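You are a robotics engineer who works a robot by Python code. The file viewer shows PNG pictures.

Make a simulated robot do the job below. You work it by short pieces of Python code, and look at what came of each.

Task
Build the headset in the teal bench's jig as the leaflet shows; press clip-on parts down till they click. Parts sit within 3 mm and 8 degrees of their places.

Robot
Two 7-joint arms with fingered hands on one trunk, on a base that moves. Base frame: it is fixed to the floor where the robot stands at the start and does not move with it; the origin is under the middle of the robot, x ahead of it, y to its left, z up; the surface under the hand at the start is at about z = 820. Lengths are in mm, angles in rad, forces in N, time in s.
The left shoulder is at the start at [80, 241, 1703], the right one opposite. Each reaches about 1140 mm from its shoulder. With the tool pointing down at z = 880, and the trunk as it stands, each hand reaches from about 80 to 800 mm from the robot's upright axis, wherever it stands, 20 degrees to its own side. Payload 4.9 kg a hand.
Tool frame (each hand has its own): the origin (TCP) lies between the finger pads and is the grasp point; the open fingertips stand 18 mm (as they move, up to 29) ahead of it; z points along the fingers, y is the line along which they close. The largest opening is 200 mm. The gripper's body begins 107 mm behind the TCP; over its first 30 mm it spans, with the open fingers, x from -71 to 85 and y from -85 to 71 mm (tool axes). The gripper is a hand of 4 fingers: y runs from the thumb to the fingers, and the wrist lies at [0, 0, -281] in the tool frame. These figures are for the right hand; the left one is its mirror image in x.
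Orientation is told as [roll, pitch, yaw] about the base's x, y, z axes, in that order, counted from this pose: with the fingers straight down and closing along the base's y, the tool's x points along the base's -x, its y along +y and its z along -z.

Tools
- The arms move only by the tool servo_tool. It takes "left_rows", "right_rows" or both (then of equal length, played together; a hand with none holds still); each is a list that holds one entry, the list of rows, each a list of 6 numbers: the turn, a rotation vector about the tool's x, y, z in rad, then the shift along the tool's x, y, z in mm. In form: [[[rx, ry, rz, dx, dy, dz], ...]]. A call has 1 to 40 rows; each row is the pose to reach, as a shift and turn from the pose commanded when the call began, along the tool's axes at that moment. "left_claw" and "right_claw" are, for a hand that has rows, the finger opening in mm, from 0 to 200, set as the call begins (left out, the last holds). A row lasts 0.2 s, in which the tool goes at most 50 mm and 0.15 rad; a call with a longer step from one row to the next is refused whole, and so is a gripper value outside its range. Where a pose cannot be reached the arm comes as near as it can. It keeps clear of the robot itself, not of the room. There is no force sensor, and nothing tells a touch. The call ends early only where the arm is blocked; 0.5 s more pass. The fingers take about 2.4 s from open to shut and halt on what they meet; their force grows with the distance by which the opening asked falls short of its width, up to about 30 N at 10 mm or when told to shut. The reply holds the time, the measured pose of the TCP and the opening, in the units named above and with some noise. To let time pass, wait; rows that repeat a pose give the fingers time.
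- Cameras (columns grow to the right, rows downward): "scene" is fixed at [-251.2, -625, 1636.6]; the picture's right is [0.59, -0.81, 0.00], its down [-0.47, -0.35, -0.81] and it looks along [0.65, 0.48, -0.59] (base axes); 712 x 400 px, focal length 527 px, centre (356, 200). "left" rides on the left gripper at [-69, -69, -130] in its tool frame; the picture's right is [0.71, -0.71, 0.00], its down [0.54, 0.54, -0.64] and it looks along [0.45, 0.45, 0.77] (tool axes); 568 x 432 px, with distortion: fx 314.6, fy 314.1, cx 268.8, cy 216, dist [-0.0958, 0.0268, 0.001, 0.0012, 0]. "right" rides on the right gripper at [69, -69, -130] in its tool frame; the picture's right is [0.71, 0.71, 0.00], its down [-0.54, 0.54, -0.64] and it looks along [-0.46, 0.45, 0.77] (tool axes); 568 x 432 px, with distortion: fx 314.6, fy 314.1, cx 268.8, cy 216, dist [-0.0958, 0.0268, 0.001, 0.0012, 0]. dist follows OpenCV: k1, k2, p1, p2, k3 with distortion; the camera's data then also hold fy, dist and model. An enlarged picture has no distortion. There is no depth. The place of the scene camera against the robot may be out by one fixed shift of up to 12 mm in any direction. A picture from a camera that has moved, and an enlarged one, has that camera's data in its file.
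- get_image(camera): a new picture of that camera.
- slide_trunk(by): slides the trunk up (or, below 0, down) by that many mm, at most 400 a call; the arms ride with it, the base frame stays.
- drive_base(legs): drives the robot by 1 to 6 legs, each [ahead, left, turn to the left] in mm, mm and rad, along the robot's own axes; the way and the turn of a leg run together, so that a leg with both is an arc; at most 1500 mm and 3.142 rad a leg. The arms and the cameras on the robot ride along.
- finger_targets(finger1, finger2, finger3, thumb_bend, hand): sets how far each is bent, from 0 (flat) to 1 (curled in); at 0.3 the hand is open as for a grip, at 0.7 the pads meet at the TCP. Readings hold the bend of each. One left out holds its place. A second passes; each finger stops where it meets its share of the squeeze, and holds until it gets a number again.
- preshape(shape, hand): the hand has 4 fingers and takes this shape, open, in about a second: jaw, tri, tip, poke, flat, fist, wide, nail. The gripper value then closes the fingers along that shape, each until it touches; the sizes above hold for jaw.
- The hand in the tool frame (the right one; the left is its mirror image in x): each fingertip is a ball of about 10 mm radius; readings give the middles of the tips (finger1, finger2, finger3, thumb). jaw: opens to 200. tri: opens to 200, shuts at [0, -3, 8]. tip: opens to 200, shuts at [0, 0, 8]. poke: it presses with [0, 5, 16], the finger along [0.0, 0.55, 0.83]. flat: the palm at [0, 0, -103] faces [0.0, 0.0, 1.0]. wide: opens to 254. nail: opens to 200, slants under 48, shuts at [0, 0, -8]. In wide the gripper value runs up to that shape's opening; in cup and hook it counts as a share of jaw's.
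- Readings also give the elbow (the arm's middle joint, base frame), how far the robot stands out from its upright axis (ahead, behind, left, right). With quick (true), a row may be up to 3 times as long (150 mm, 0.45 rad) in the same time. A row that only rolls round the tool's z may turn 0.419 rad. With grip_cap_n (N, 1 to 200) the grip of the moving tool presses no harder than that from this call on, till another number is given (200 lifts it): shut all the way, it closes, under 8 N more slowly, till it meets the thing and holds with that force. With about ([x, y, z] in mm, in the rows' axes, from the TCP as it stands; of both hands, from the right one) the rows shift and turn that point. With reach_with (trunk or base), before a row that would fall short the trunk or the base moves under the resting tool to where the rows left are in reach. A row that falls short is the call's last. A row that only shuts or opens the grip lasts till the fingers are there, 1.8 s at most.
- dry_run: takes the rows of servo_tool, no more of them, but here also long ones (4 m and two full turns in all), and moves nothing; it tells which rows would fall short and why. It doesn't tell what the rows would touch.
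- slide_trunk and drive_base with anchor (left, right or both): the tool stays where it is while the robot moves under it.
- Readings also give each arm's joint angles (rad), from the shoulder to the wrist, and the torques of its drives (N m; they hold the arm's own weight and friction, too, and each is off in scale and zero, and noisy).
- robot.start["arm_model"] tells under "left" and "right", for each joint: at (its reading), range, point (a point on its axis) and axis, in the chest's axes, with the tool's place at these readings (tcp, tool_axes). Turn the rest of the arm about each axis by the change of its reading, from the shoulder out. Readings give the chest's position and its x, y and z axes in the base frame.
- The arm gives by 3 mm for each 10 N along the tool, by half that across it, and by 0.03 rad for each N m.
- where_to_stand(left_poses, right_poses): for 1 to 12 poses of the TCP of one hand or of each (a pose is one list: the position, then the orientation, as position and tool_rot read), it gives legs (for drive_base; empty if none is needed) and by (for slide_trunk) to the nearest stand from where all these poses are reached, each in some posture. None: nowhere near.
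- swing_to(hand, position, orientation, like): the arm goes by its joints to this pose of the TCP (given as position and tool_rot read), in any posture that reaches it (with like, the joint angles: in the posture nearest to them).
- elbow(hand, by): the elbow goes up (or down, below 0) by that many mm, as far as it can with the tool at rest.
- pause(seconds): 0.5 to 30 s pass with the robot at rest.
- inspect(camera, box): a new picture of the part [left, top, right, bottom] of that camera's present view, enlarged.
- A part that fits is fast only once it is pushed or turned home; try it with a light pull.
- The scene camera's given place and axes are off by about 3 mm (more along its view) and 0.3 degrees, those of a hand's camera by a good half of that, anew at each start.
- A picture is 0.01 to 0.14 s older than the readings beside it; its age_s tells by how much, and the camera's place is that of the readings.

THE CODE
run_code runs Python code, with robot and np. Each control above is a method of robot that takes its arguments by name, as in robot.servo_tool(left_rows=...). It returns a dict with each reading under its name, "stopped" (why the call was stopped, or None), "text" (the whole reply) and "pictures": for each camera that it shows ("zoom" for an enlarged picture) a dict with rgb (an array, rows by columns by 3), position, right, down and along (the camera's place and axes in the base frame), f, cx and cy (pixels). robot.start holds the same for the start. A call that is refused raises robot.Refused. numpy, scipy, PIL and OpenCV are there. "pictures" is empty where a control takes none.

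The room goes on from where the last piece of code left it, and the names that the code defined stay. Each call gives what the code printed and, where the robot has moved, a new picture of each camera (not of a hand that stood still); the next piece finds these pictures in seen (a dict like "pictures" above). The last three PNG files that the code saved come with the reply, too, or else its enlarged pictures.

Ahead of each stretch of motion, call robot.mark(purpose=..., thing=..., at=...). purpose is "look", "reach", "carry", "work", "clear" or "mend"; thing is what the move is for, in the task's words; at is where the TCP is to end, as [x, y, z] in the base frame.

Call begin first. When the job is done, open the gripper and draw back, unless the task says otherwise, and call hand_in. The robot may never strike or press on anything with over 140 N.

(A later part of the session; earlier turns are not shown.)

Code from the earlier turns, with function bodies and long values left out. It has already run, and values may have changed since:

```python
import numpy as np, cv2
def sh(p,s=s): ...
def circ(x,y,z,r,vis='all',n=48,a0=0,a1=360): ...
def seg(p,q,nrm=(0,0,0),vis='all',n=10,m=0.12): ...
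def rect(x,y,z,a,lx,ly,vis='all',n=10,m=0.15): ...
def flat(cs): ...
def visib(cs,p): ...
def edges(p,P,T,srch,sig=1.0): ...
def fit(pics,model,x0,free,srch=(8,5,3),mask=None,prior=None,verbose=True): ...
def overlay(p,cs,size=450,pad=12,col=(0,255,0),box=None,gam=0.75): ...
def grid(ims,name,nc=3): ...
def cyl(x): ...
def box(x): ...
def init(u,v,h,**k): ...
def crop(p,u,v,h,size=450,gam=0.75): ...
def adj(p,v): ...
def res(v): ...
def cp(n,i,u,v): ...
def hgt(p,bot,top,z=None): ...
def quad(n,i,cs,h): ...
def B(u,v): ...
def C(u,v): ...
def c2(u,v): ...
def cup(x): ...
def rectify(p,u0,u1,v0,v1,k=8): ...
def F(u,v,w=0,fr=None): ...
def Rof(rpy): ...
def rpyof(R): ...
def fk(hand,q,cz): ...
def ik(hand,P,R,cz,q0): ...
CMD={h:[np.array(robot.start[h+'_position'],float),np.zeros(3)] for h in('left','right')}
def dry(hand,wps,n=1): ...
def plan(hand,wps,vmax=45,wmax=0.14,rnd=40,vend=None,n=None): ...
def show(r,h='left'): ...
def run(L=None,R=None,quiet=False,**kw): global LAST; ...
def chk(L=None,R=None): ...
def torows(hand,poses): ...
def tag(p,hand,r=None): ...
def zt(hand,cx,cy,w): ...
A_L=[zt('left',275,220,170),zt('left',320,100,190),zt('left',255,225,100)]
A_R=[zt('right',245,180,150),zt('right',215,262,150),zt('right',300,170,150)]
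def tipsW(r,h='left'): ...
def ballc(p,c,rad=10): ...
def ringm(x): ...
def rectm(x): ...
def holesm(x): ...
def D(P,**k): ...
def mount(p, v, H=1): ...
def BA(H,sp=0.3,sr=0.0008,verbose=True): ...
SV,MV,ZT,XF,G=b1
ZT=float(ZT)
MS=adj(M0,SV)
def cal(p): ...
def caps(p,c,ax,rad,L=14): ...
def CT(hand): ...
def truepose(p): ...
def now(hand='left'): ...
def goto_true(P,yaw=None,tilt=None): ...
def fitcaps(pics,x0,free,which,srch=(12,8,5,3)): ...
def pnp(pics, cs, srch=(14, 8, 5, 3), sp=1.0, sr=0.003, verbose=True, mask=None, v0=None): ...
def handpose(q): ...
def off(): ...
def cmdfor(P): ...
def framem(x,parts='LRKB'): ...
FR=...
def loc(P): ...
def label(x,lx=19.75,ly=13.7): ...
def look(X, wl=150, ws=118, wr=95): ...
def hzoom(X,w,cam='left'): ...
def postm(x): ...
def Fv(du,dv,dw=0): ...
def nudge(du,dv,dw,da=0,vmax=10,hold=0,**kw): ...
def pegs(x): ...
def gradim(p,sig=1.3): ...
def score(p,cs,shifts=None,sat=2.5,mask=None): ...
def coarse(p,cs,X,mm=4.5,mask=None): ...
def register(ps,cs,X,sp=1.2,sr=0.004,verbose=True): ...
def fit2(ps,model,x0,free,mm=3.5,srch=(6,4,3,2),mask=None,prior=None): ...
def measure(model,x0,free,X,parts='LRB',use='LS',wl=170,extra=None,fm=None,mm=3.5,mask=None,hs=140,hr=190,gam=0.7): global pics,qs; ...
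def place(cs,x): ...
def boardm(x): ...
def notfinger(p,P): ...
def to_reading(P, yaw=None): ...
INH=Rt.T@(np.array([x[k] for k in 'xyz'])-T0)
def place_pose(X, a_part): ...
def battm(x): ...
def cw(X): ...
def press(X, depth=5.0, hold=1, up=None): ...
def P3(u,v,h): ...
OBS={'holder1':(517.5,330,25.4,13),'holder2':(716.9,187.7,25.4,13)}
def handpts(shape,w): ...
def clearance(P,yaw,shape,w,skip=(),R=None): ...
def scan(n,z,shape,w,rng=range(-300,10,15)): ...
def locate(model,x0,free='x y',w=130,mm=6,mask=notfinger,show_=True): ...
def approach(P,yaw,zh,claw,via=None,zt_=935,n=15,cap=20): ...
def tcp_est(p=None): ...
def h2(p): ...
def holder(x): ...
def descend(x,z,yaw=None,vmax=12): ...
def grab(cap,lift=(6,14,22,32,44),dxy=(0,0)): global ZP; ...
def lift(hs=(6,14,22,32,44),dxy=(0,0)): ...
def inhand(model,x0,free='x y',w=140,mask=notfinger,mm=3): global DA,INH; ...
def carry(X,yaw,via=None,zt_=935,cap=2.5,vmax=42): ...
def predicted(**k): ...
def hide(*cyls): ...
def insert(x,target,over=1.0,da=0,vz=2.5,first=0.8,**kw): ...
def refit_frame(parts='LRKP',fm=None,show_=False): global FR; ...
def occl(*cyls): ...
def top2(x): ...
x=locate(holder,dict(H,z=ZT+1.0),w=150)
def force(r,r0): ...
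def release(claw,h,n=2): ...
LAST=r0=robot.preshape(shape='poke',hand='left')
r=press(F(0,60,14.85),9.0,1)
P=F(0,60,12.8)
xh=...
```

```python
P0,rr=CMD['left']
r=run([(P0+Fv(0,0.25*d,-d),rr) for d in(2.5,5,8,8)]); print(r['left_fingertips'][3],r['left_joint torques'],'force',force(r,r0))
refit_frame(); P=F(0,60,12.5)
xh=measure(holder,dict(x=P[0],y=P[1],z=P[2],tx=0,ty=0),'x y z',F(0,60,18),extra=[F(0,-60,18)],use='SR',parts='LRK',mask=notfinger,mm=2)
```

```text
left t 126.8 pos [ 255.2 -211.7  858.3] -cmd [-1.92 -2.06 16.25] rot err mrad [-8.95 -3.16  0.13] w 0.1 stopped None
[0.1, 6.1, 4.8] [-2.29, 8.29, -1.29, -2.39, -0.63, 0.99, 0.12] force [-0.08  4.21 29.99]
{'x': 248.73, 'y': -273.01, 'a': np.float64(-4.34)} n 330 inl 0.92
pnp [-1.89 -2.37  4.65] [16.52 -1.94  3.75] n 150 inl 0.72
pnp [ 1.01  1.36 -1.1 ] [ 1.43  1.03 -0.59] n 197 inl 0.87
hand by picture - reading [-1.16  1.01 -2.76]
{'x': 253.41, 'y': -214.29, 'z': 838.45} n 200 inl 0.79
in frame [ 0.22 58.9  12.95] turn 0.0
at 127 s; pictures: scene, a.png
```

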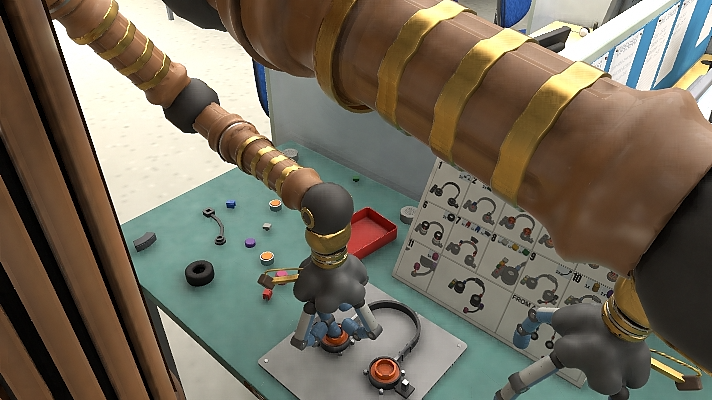

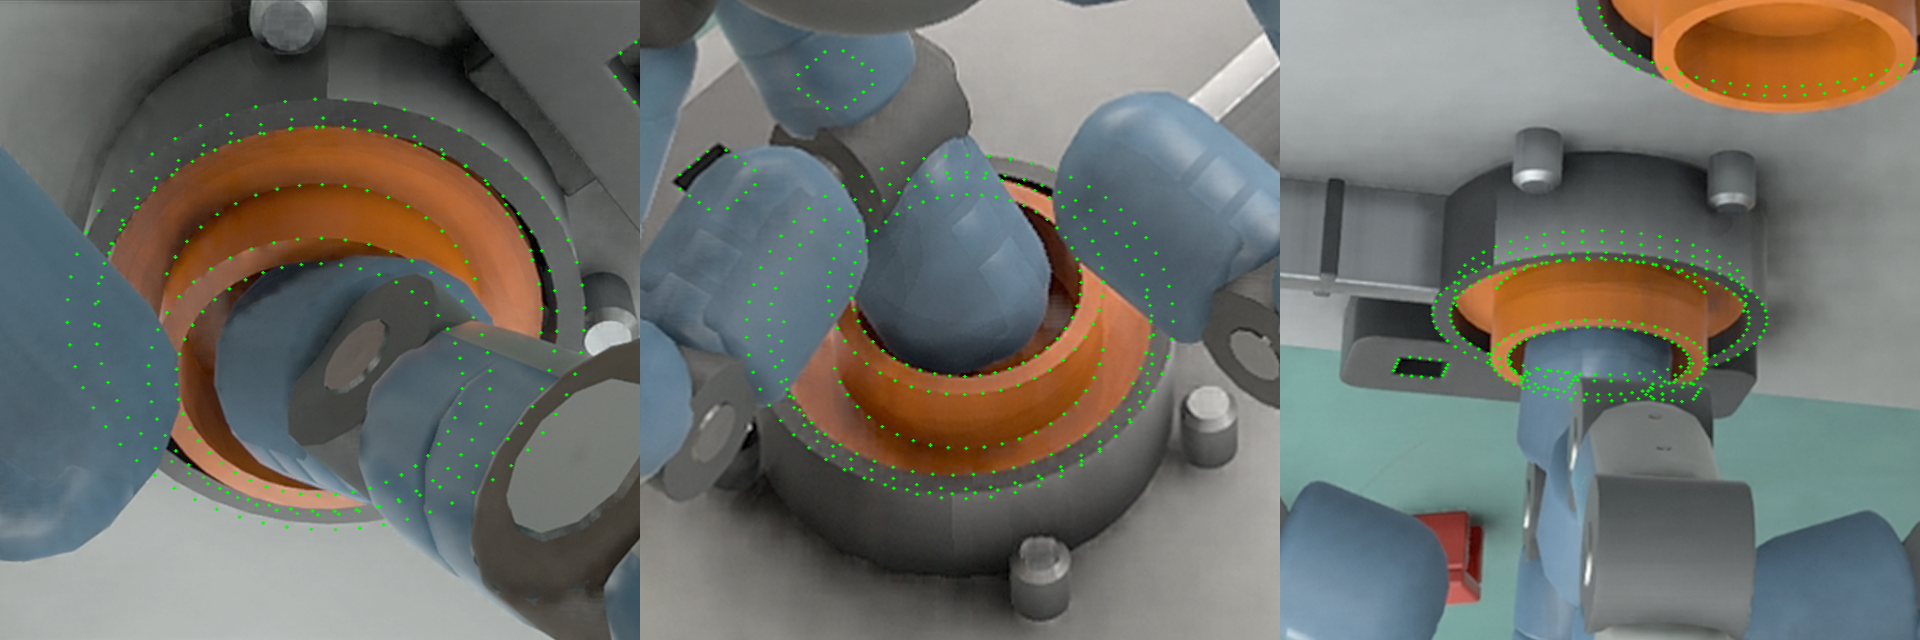

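```python
def driver(x): return place([circ(0,0,x.get('h',16),x.get('r',14.9),'nearw'),circ(0,0,x.get('h',16),x.get('r',14.9),'far2'),circ(0,0,x.get('hd',18),x.get('rd',11.5)),circ(0,0,x.get('b',0),x.get('r',14.9),'near')],x)
DR={}
for n in('drv1','drv2'): DR[n]=fit([MS],driver,dict(x=OBS[n][0],y=OBS[n][1],z=ZT,h=16,hd=18,r=14.9,rd=11.5),'x y',srch=(4,3,2))
x=fit([MS,adj(cal(A_L[1]),G['LA']),adj(cal(A_R[1]),G['RA'])],driver,dict(DR['drv1'],b=0),'x y h hd r rd b',srch=(3,2))
grid([overlay(p,driver(x),450) for p in(MS,adj(cal(A_L[1]),G['LA']),adj(cal(A_R[1]),G['RA']))],'b.png',3)
robot.mark(purpose='reach',thing='first driver (step 4)',at=[343.0,48.0,832.0])
P0,rr=CMD['left']
run(plan('left',[(P0+[0,0,65],rr),([290,-110,925],[0,0,np.radians(-172)])],rnd=25))
LAST=robot.preshape(shape='nail',hand='left')
scan('drv1',832,'nail',40,range(-175,-150,3)); scan('drv2',832,'nail',40,range(-195,-165,3))
H=DR['drv1']; approach([H['x'],H['y']],np.radians(-165),866,40,zt_=915,n=13)
DD={k:x[k] for k in('h','hd','r','rd','b')}
x=locate(driver,dict(H,z=ZT+0.2,**DD))
```

```text
{'x': 342.65, 'y': 47.64} n 113 inl 0.86
{'x': 500.27, 'y': 169.58} n 112 inl 0.87
{'x': 342.63, 'y': 47.65, 'h': 16.01, 'hd': 17.95, 'r': 15.0, 'rd': 11.43, 'b': 0.6} n 326 inl 0.92
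left t 128.5 pos [ 287.8 -110.2  924.7] -cmd [-2.2 -0.2 -0.3] rot err mrad [-2.69 -2.4  -1.04] w 0.1 stopped None
drv1 [(-175, 8.0, 'foam'), (-172, 11.0, 'foam'), (-169, 14.0, 'foam'), (-166, 17.0, 'foam'), (-163, 20.0, 'foam'), (-160, 22.0, 'foam'), (-157, 18.0, 'red'), (-154, 13.0, 'red'), (-151, 7.0, 'red')]
drv2 [(-195, -0.0, 'boom3'), (-192, 4.0, 'boom3'), (-189, 6.0, 'boom4'), (-186, 7.0, 'boom5'), (-183, 8.0, 'boom5'), (-180, 11.0, 'boom5'), (-177, 15.0, 'boom5'), (-174, 11.0, 'cap'), (-171, 4.0, 'cap'), (-168, -1.0, 'cap')]
left t 132.6 pos [344.2  46.7 867.6] -cmd [-1.75 -1.54  2.6 ] rot err mrad [-1.55  5.8  -1.21] w 39.4 stopped None
[[-143.6, 0.3, -11.3], [-0.1, 29.6, -7.9], [142.7, -0.2, -10.0], [0.5, -31.7, -7.6]]
{'x': 343.79, 'y': 47.1} n 112 inl 0.83
at 133 s; pictures: scene, left, b.png, a.png
```

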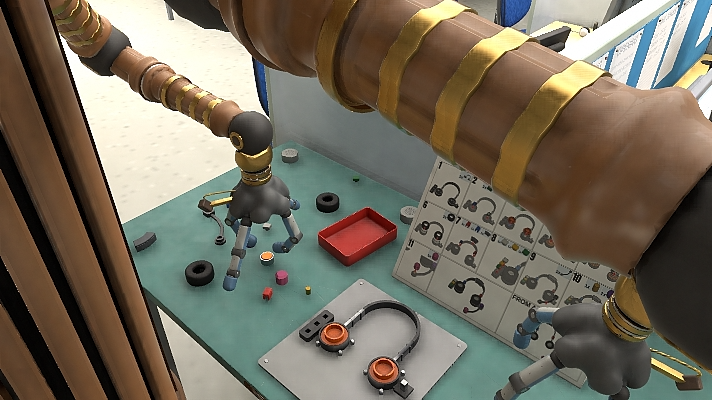

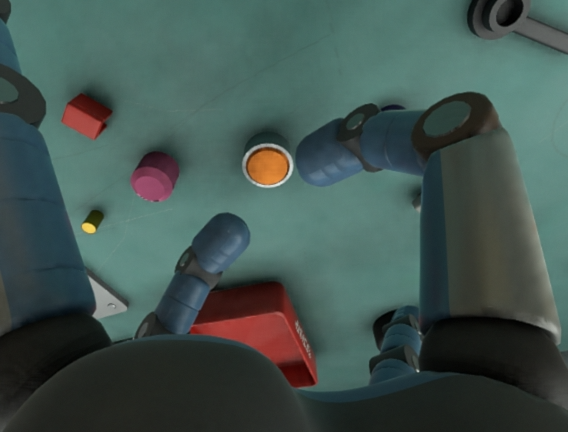

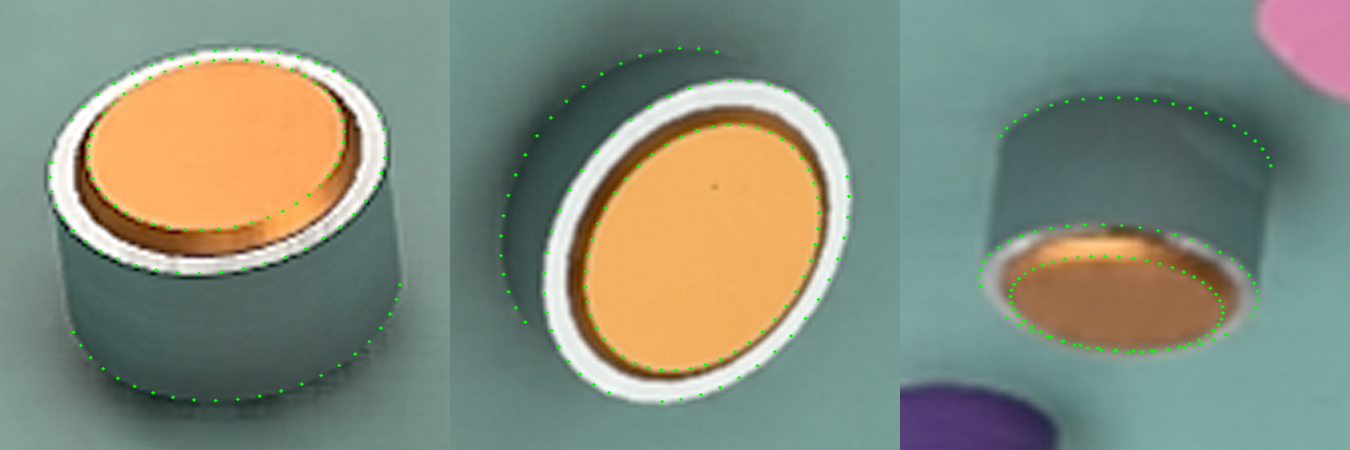

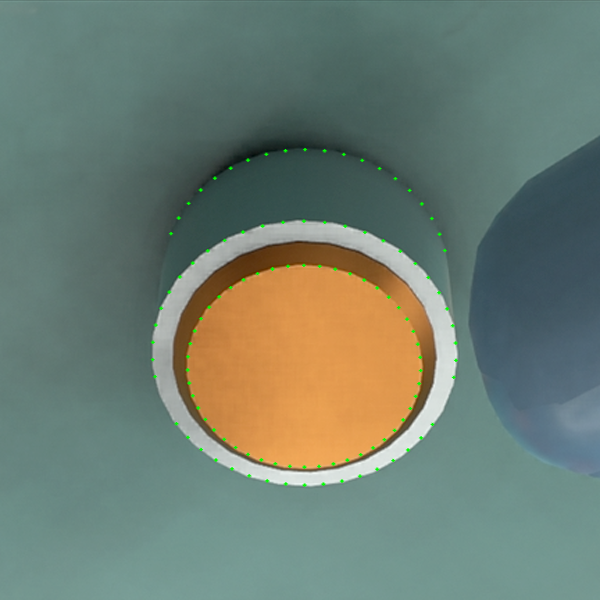

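```python
descend(x,x['z']+12.2); grab(3.2)
robot.mark(purpose='carry',thing='driver into the right holder',at=[244.0,-333.0,853.0])
lift(); xh=inhand(driver,dict(x,tx=0,ty=0),'x y tx ty')
assert 22<LAST['left_width']<30 and np.hypot(*INH[:2])<3
OBS.pop('drv1')
# where the holders now stand
def holder_pose(side,ps):
    c=F(0,side*60,25.9); x=fit2([ps[0 if side>0 else 1]],top2,dict(x=c[0],y=c[1],z=c[2]),'x y',mm=2,srch=(3,2)); e=loc([x[k] for k in 'xyz']); print('holder at',e); return e
ps=refit_frame('LRKPB'); HR=holder_pose(-1,ps); HL=holder_pose(1,ps)
def ringat(e,w,rs,vis='all'): return [circ(*F(e[0],e[1],w),r_,vis,n=60) for r_ in rs]
def scene_model(parts='LRB'): return framem(FR,parts)+ringat(HR,25.9,(18.5,15.52))+ringat(HL,25.9,(18.5,15.52))
carry(F(HR[0],HR[1],25.9+3.5),np.radians(-192),zt_=915)
refit_frame()
xh=measure(driver,predicted(**DD),'x y z',F(0,-60,32),extra=[F(0,60,18)],use='LS',fm=scene_model(),mask=notfinger,mm=3)
```

```text
left t 133.9 pos [342.9  47.1 832.5] -cmd [-2.88 -0.85  2.37] rot err mrad [-1.03  3.86 -1.21] w 40.2 stopped None
left t 135.2 pos [343.6  47.7 832. ] -cmd [-2.18 -0.25  1.87] rot err mrad [-1.03  3.86 -1.21] w 25.4 stopped None
[[-135.9, -0.3, -5.6], [-0.5, 22.1, -7.2], [137.1, -0.6, -6.4], [0.0, -22.2, -8.3]] [-1.08, 12.49, 4.83, 6.41, -0.22, -0.09, 0.13]
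left t 136.7 pos [342.6  47.8 876.9] -cmd [-3.18 -0.15  2.77] rot err mrad [-1.03  3.86 -1.21] w 24.7 stopped None
[[-132.3, -0.1, -2.1], [0.6, 21.2, -8.6], [130.9, 1.1, -2.1], [0.2, -20.9, -7.8]]
{'x': 342.13, 'y': 49.52, 'tx': np.float64(1.7), 'ty': np.float64(-0.43)} n 64 inl 0.88
in hand [-0.51 -1.98 12.46] 165.0
{'x': 248.58, 'y': -271.74, 'a': np.float64(-5.21)} n 529 inl 0.88
{'x': 242.86, 'y': -330.96} n 95 inl 1.00
holder at [ -0.31 -59.5   25.9 ]
{'x': 254.09, 'y': -212.57} n 96 inl 1.00
holder at [ 0.12 59.42 25.9 ]
left t 140.1 pos [ 243.9 -333.5  867.9] -cmd [-2.75 -0.3   1.34] rot err mrad [ 2.79  3.5  -0.16] w 22.9 stopped None
[[-133.8, -0.7, -3.8], [0.6, 21.2, -8.6], [133.6, -0.2, -4.2], [-0.1, -21.2, -7.4]] [-0.98, 19.42, 6.41, 5.85, -0.34, 0.03, 0.09]
{'x': 248.58, 'y': -271.71, 'a': np.float64(-5.19)} n 391 inl 0.91
pnp [-2.93  0.56 -0.35] [-1.06 -5.89 -1.97] n 219 inl 0.80
pnp [ 0.87  0.9  -0.24] [-0.04  0.37 -0.73] n 303 inl 0.87
hand by picture - reading [-1.83 -0.03 -0.3 ]
{'x': 242.37, 'y': -333.8, 'z': 852.07} n 145 inl 0.81
in frame [ -0.56 -62.4   26.57] turn -21.81
at 140 s; pictures: scene, left, a.png
```

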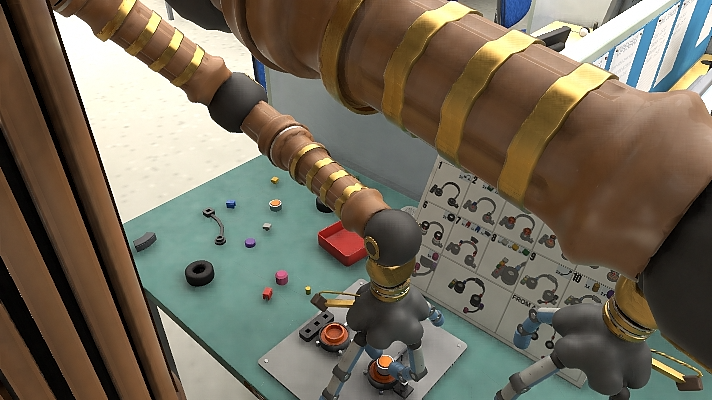

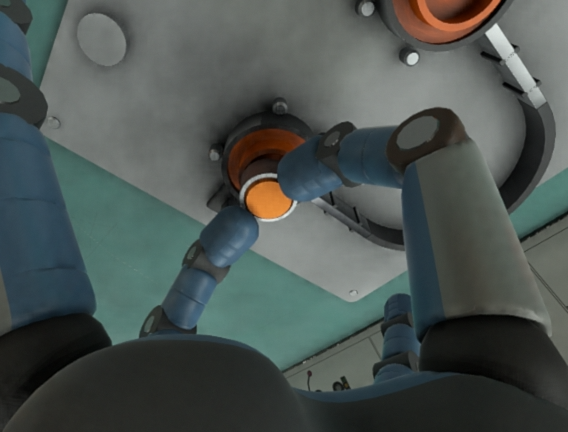

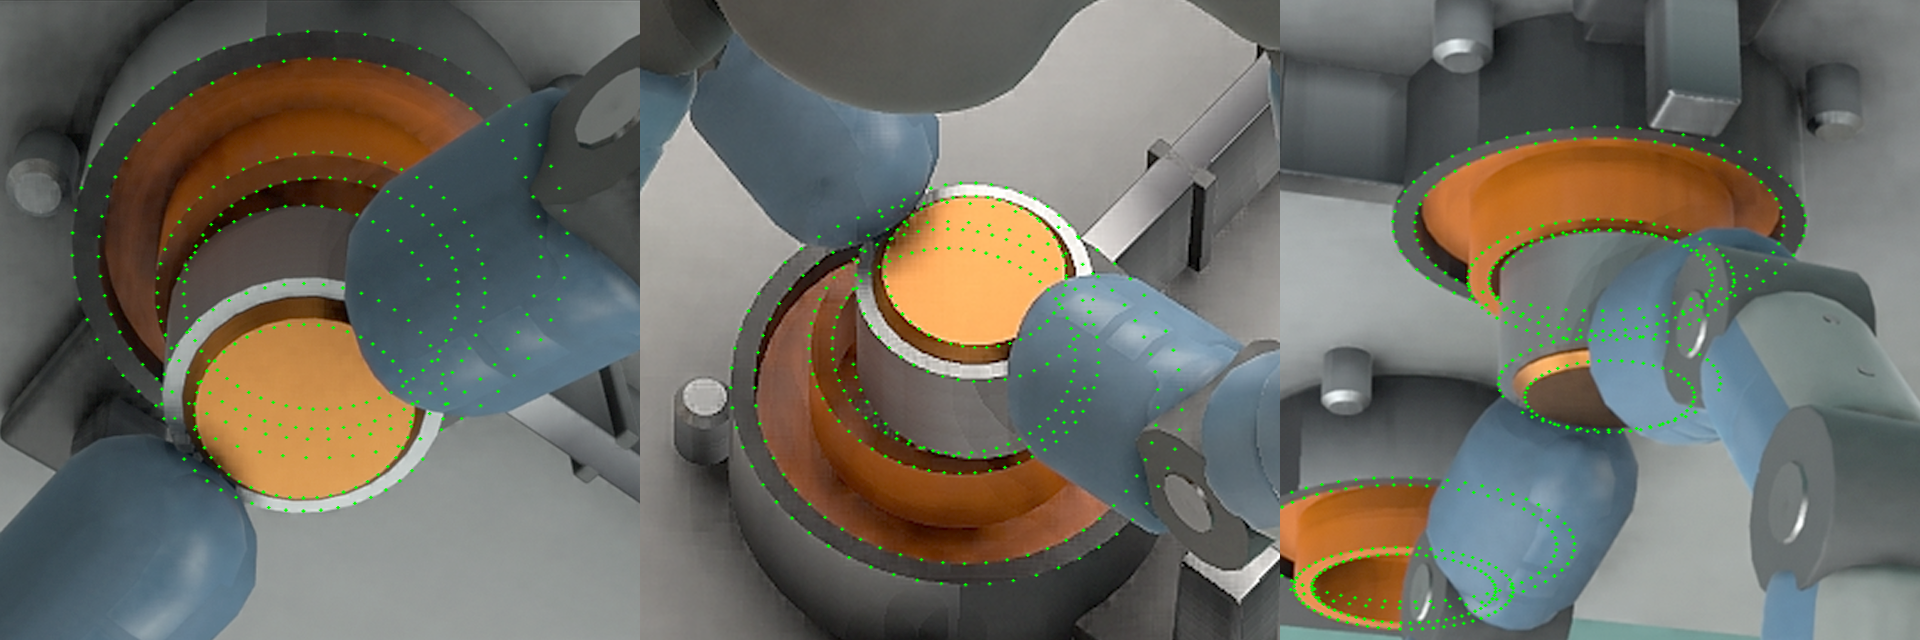

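```python
def align(x,target,dw=0,da=0,**kw):
    e=np.array(target[:2])-loc([x[k] for k in 'xyz'])[:2]; P0,rr=CMD['left']; rr=rr+[0,0,np.radians(da)]; d=Fv(e[0],e[1],dw)
    r=run([(P0+d*0.6,rr),(P0+d,rr)],**kw); return dict(x,x=x['x']+d[0],y=x['y']+d[1],z=x['z']+d[2],a=x.get('a',0)+np.radians(da))
x=align(xh,HR,0.8); print(LAST['left_fingertips'])
xh=measure(driver,x,'x y z tx ty',F(0,-60,32),extra=[F(0,60,18)],use='LS',fm=scene_model(),mask=notfinger,mm=2)
```

```text
left t 140.9 pos [ 245.  -331.6  867.8] -cmd [-2.17 -1.26  0.44] rot err mrad [ 2.79  3.5  -0.16] w 22.8 stopped None
[[-133.8, -0.7, -3.8], [0.1, 21.4, -7.0], [133.6, -0.2, -4.2], [-0.3, -20.2, -7.9]]
pnp [-2.87  0.9  -0.83] [-1.39 -5.55  0.67] n 240 inl 0.88
pnp [ 0.4   1.38 -1.1 ] [ 1.12  1.21 -1.81] n 312 inl 0.84
hand by picture - reading [-1.8   1.09 -0.24]
{'x': 243.6, 'y': -331.29, 'z': 851.66, 'tx': np.float64(0.92), 'ty': np.float64(-0.91)} n 154 inl 0.95
in frame [  0.43 -59.78  26.16] turn -21.81
at 141 s; pictures: scene, left, a.png
```

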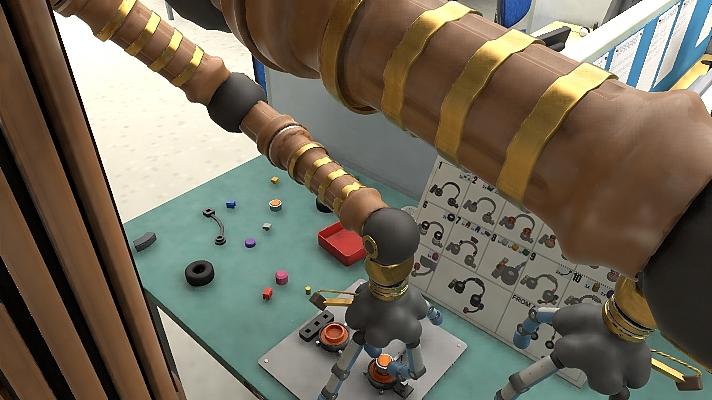

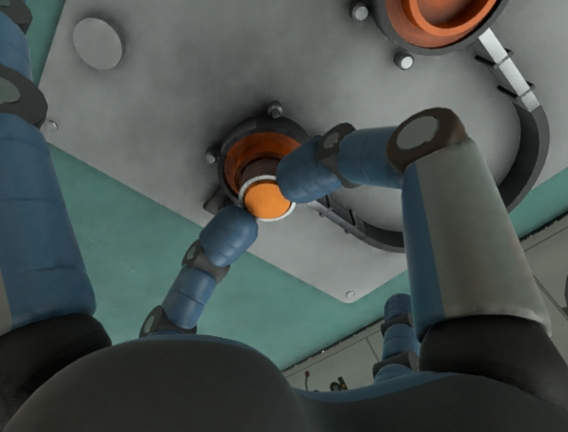

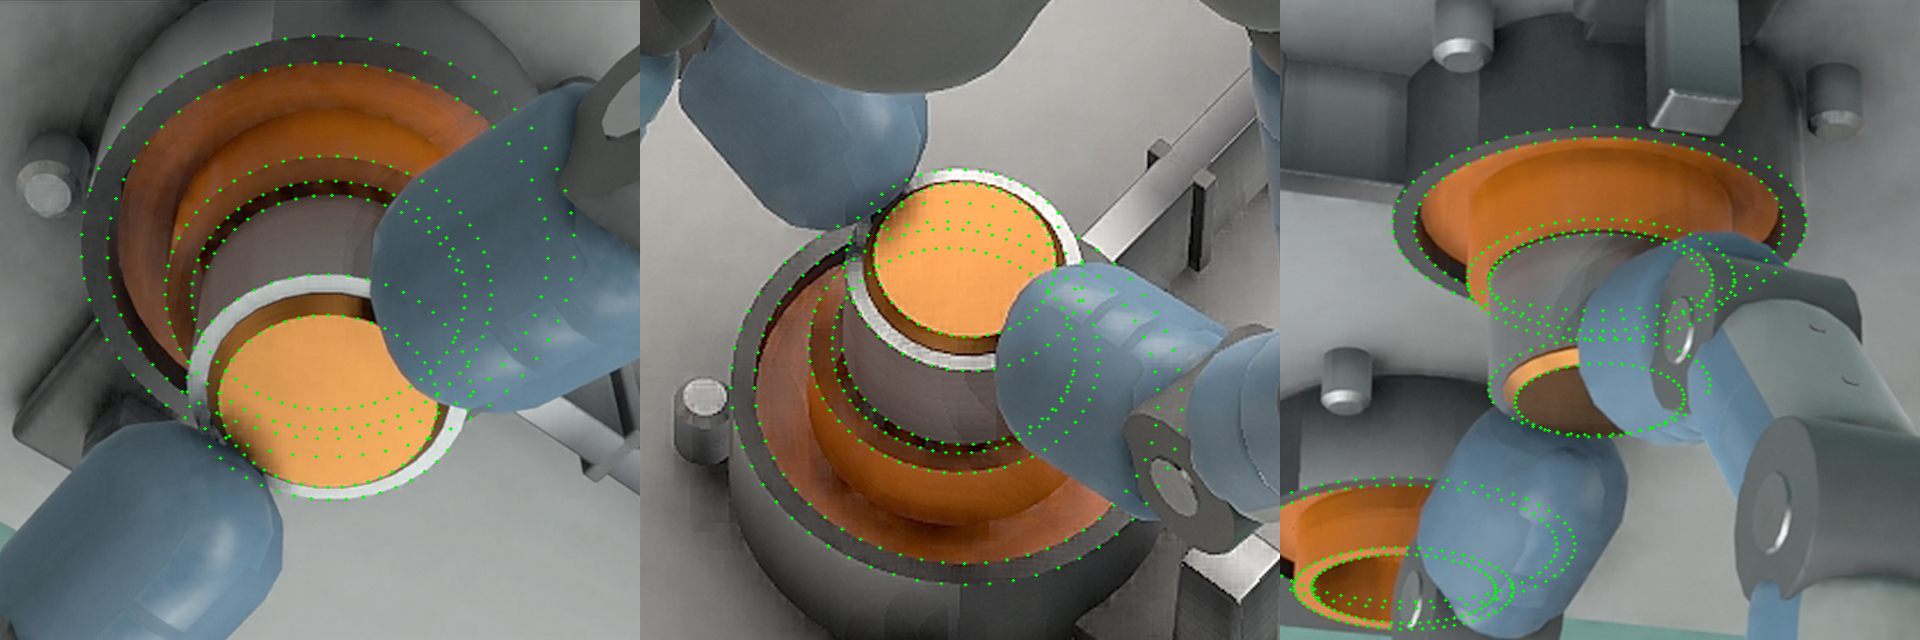

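```python
insert(xh,(HR[0],HR[1],14.9),over=0.8,first=0.2,vz=3)
refit_frame(); P=F(HR[0],HR[1],15.2)
def dtop(x): return place([circ(0,0,16,15),circ(0,0,17.95,11.43)],x)
xh=measure(dtop,dict(x=P[0],y=P[1],z=P[2],tx=0,ty=0),'x y z tx ty',F(0,-60,26),extra=[F(0,60,18)],use='LS',fm=scene_model(),mask=notfinger,mm=5)
```

```text
left t 142.4 pos [ 244.1 -331.3  856.6] -cmd [-2.36 -1.31  1.3 ] rot err mrad [ 2.79  3.5  -0.16] w 24.2 stopped None
[[-133.8, -0.7, -3.8], [-0.7, 21.4, -7.8], [133.6, -0.2, -4.2], [-0.4, -21.4, -7.8]] [-1.62, 19.49, 6.43, 5.38, -0.25, 0.02, 0.1]
{'x': 248.63, 'y': -271.78, 'a': np.float64(-5.16)} n 368 inl 0.90
pnp [-2.44  1.33 -0.28] [-3.61 -2.89 -0.75] n 264 inl 0.85
pnp [ 0.78  0.89 -0.63] [ 0.72  1.72 -1.39] n 289 inl 0.84
hand by picture - reading [-1.58  1.17  0.02]
{'x': 242.26, 'y': -330.69, 'z': 841.53, 'tx': np.float64(-0.15), 'ty': np.float64(-0.08)} n 136 inl 0.90
in frame [ -1.05 -59.25  16.03] turn 0.0
at 142 s; pictures: scene, left, a.png
```

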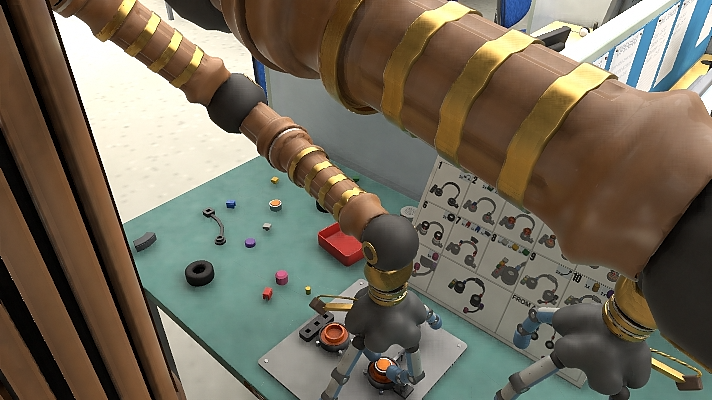

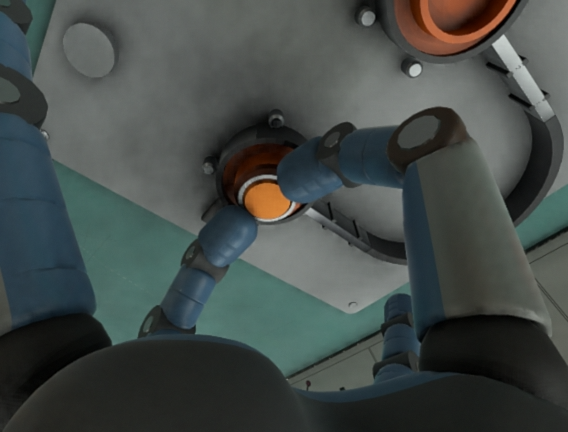

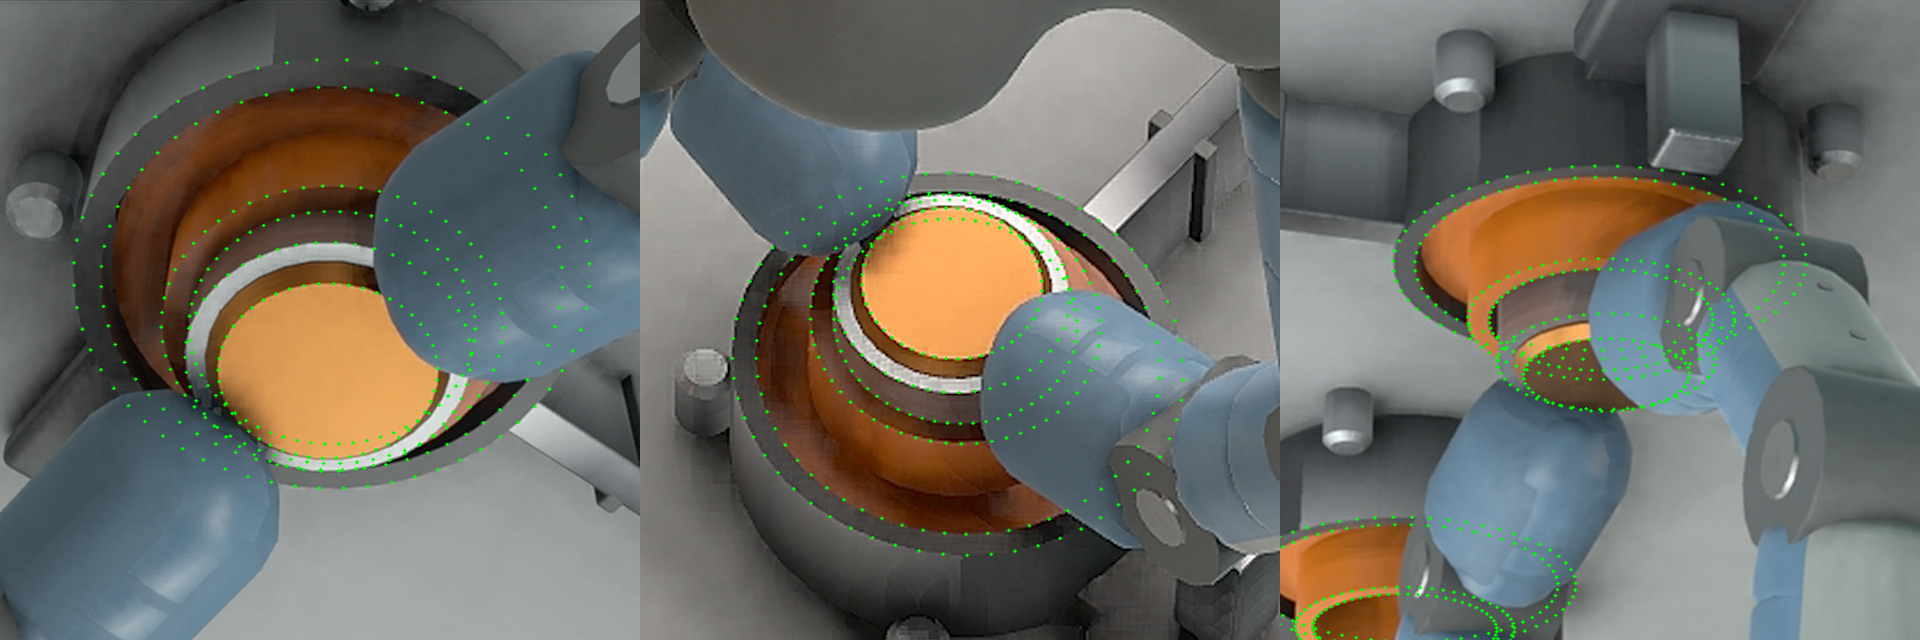

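```python
def nailpress(X,depth=7,wide=36,claw=6,up=7):
    P0,rr=CMD['left']; P=cw(X)+[0,0,1.5]; top=max(P0[2]+2,P[2]+3)
    r0=run([(P0+[0,0,0.5],rr),(P0+[0,0,1],rr),(np.r_[P0[:2],(P0[2]+top)/2],rr),(np.r_[P[:2],top],rr)],left_claw=wide,grip_cap_n=20)
    ps=[(np.r_[P[:2],top],rr)]*2+[(P-[0,0,d],rr) for d in np.linspace(0,depth,int(depth/3)+2)]
    r=run(ps,left_claw=claw); print(r['left_fingertips'],'force',force(r,r0)); return r
robot.mark(purpose='work',thing='press the driver home',at=[244.0,-331.0,860.0])
nailpress(F(-0.6,-59.4,34),8)
robot.mark(purpose='reach',thing='second driver (step 4)',at=[501.0,169.0,832.0])
H=DR['drv2']; approach([H['x'],H['y']],np.radians(-177.5),866,40,zt_=925,n=13)
ps=refit_frame('LRKPB'); HL=holder_pose(1,ps)
pr_=hzoom(F(0,-50,18),95,'right'); pr2=hzoom(F(30,40,18),95,'right'); v=register([pr_,pr2],framem(FR,'LRKPB'),F(0,-60,18),sp=2)
c=F(-0.6,-59.5,15.5); x=fit2([ps[1],adj(pr_,v)],dtop,dict(x=c[0],y=c[1],z=c[2]),'x y z',mm=2); print('driver R',loc([x[k] for k in 'xyz']))
xf=fit([ps[0]],lambda y:[circ(*F(HL[0],HL[1],y['w']),15.52,'far2')],dict(w=15.5),'w',srch=(5,3,2))
grid([overlay(ps[0],[circ(*F(HL[0],HL[1],xf['w']),15.52,'far2')],500,pad=50),overlay(ps[1],dtop(x),500,pad=60)],'b.png',2)
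x=locate(driver,dict(H,z=ZT+0.4,**DD))
```

```text
left t 144.5 pos [ 244.7 -332.5  864.5] -cmd [-1.7  -1.41  1.3 ] rot err mrad [ 2.37  1.54 -0.16] w 36.3 stopped None
left t 147.2 pos [ 244.3 -333.1  859.8] -cmd [-2.1  -2.01  7.6 ] rot err mrad [ 0.42  1.96 -0.15] w 8.0 stopped None
[[-145.9, 0.8, -12.9], [-0.3, 10.7, -10.0], [145.0, 0.8, -11.6], [0.3, -10.6, -9.8]] force [-0.09  0.35 11.46]
left t 151.0 pos [502.9 168.5 867. ] -cmd [-0.67 -1.68  2.  ] rot err mrad [-0.09  2.   -1.04] w 39.9 stopped None
[[-144.4, 0.3, -10.5], [-0.6, 29.9, -7.7], [144.2, -0.1, -10.3], [-0.4, -30.7, -6.8]]
{'x': 248.92, 'y': -272.72, 'a': np.float64(-5.09)} n 524 inl 0.88
{'x': 254.31, 'y': -213.53} n 96 inl 1.00
holder at [ 0.11 59.44 25.9 ]
pnp [ 0.37  1.2  -1.08] [ 1.22  0.68 -1.83] n 441 inl 0.90
{'x': 242.68, 'y': -331.23, 'z': 841.44} n 188 inl 0.96
driver R [ -1.02 -58.83  15.94]
{'w': 14.95} n 14 inl 0.93
{'x': 501.53, 'y': 169.04} n 107 inl 0.95
at 151 s; pictures: scene, left, b.png, a.png
```

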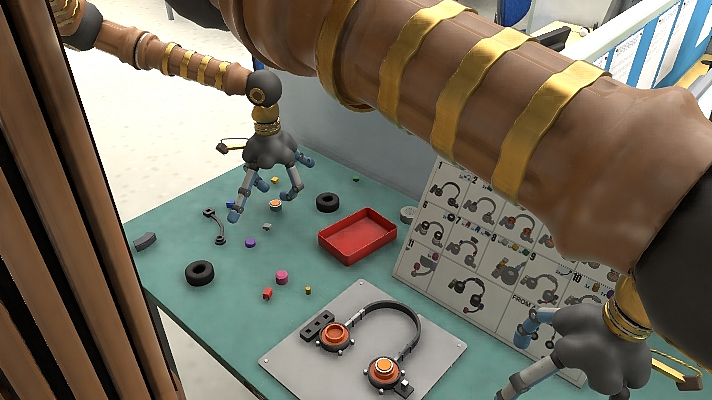

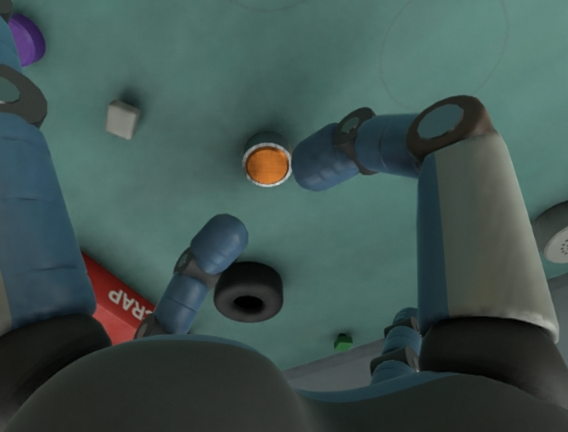

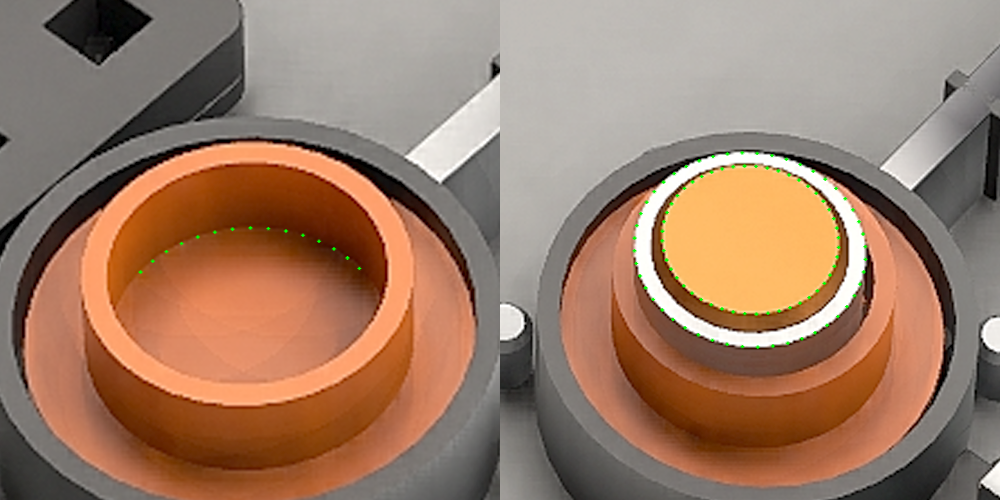

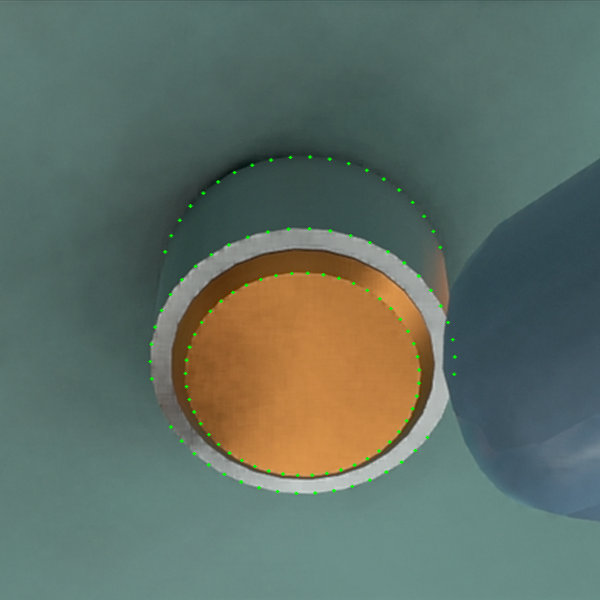

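```python
descend(x,x['z']+9.0); grab(3.2)
robot.mark(purpose='carry',thing='driver into the left holder',at=[255.0,-213.0,853.0])
lift(); xh=inhand(driver,dict(x,tx=0,ty=0),'x y tx ty')
assert 22<LAST['left_width']<30 and np.hypot(*INH[:2])<3
OBS.pop('drv2'); INH[:2]*=0.5
def scene_model(parts='LRK'): return framem(FR,parts)+ringat(HL,25.9,(18.5,15.52))
carry(F(HL[0],HL[1],25.9+3.5),np.radians(-179),zt_=915)
refit_frame()
xh=measure(driver,predicted(**DD),'x y z',F(0,60,32),extra=[F(0,-60,18)],use='LS',fm=scene_model(),mask=notfinger,mm=3)
```

```text
left t 152.5 pos [502.  168.7 828. ] -cmd [-0.85 -1.48  0.86] rot err mrad [-0.09  2.   -0.04] w 39.9 stopped None
left t 153.8 pos [502.1 168.7 828.2] -cmd [-0.75 -1.48  1.06] rot err mrad [-0.04  1.   -0.04] w 26.7 stopped None
[[-135.4, -0.3, -6.4], [0.0, 23.4, -7.7], [137.7, 0.2, -5.4], [0.5, -22.4, -7.8]] [-1.16, 16.31, 7.26, 5.47, -0.26, -0.07, 0.13]
left t 155.4 pos [501.  168.4 872.3] -cmd [-1.85 -1.78  1.16] rot err mrad [-0.04  1.   -0.04] w 26.6 stopped None
[[-131.6, -0.2, -1.5], [0.0, 23.4, -7.7], [133.7, 0.0, -2.4], [0.5, -22.4, -7.8]]
{'x': 501.13, 'y': 169.09, 'tx': np.float64(0.07), 'ty': np.float64(-0.05)} n 89 inl 0.89
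in hand [0.   0.31 8.22] 177.5
left t 159.0 pos [ 257.8 -215.   863.8] -cmd [-0.21 -1.43  1.48] rot err mrad [-1.03  1.98 -3.86] w 26.5 stopped None
[[-139.0, 0.4, -7.6], [0.0, 23.4, -7.7], [138.2, -0.1, -7.3], [-0.4, -22.9, -8.0]] [-1.28, 12.85, 5.49, 7.26, -0.3, 0.02, 0.13]
{'x': 248.91, 'y': -272.67, 'a': np.float64(-5.02)} n 338 inl 0.89
pnp [-1.79  0.69 -0.88] [-1.36 -0.85 -1.85] n 232 inl 0.90
pnp [ 0.82  1.44 -0.93] [ 0.91  0.44 -0.68] n 221 inl 0.83
hand by picture - reading [-2.52  1.02 -0.79]
{'x': 255.29, 'y': -214.19, 'z': 854.48} n 182 inl 0.96
in frame [ 1.24 58.82 28.98] turn 3.52
at 159 s; pictures: scene, left, a.png
```

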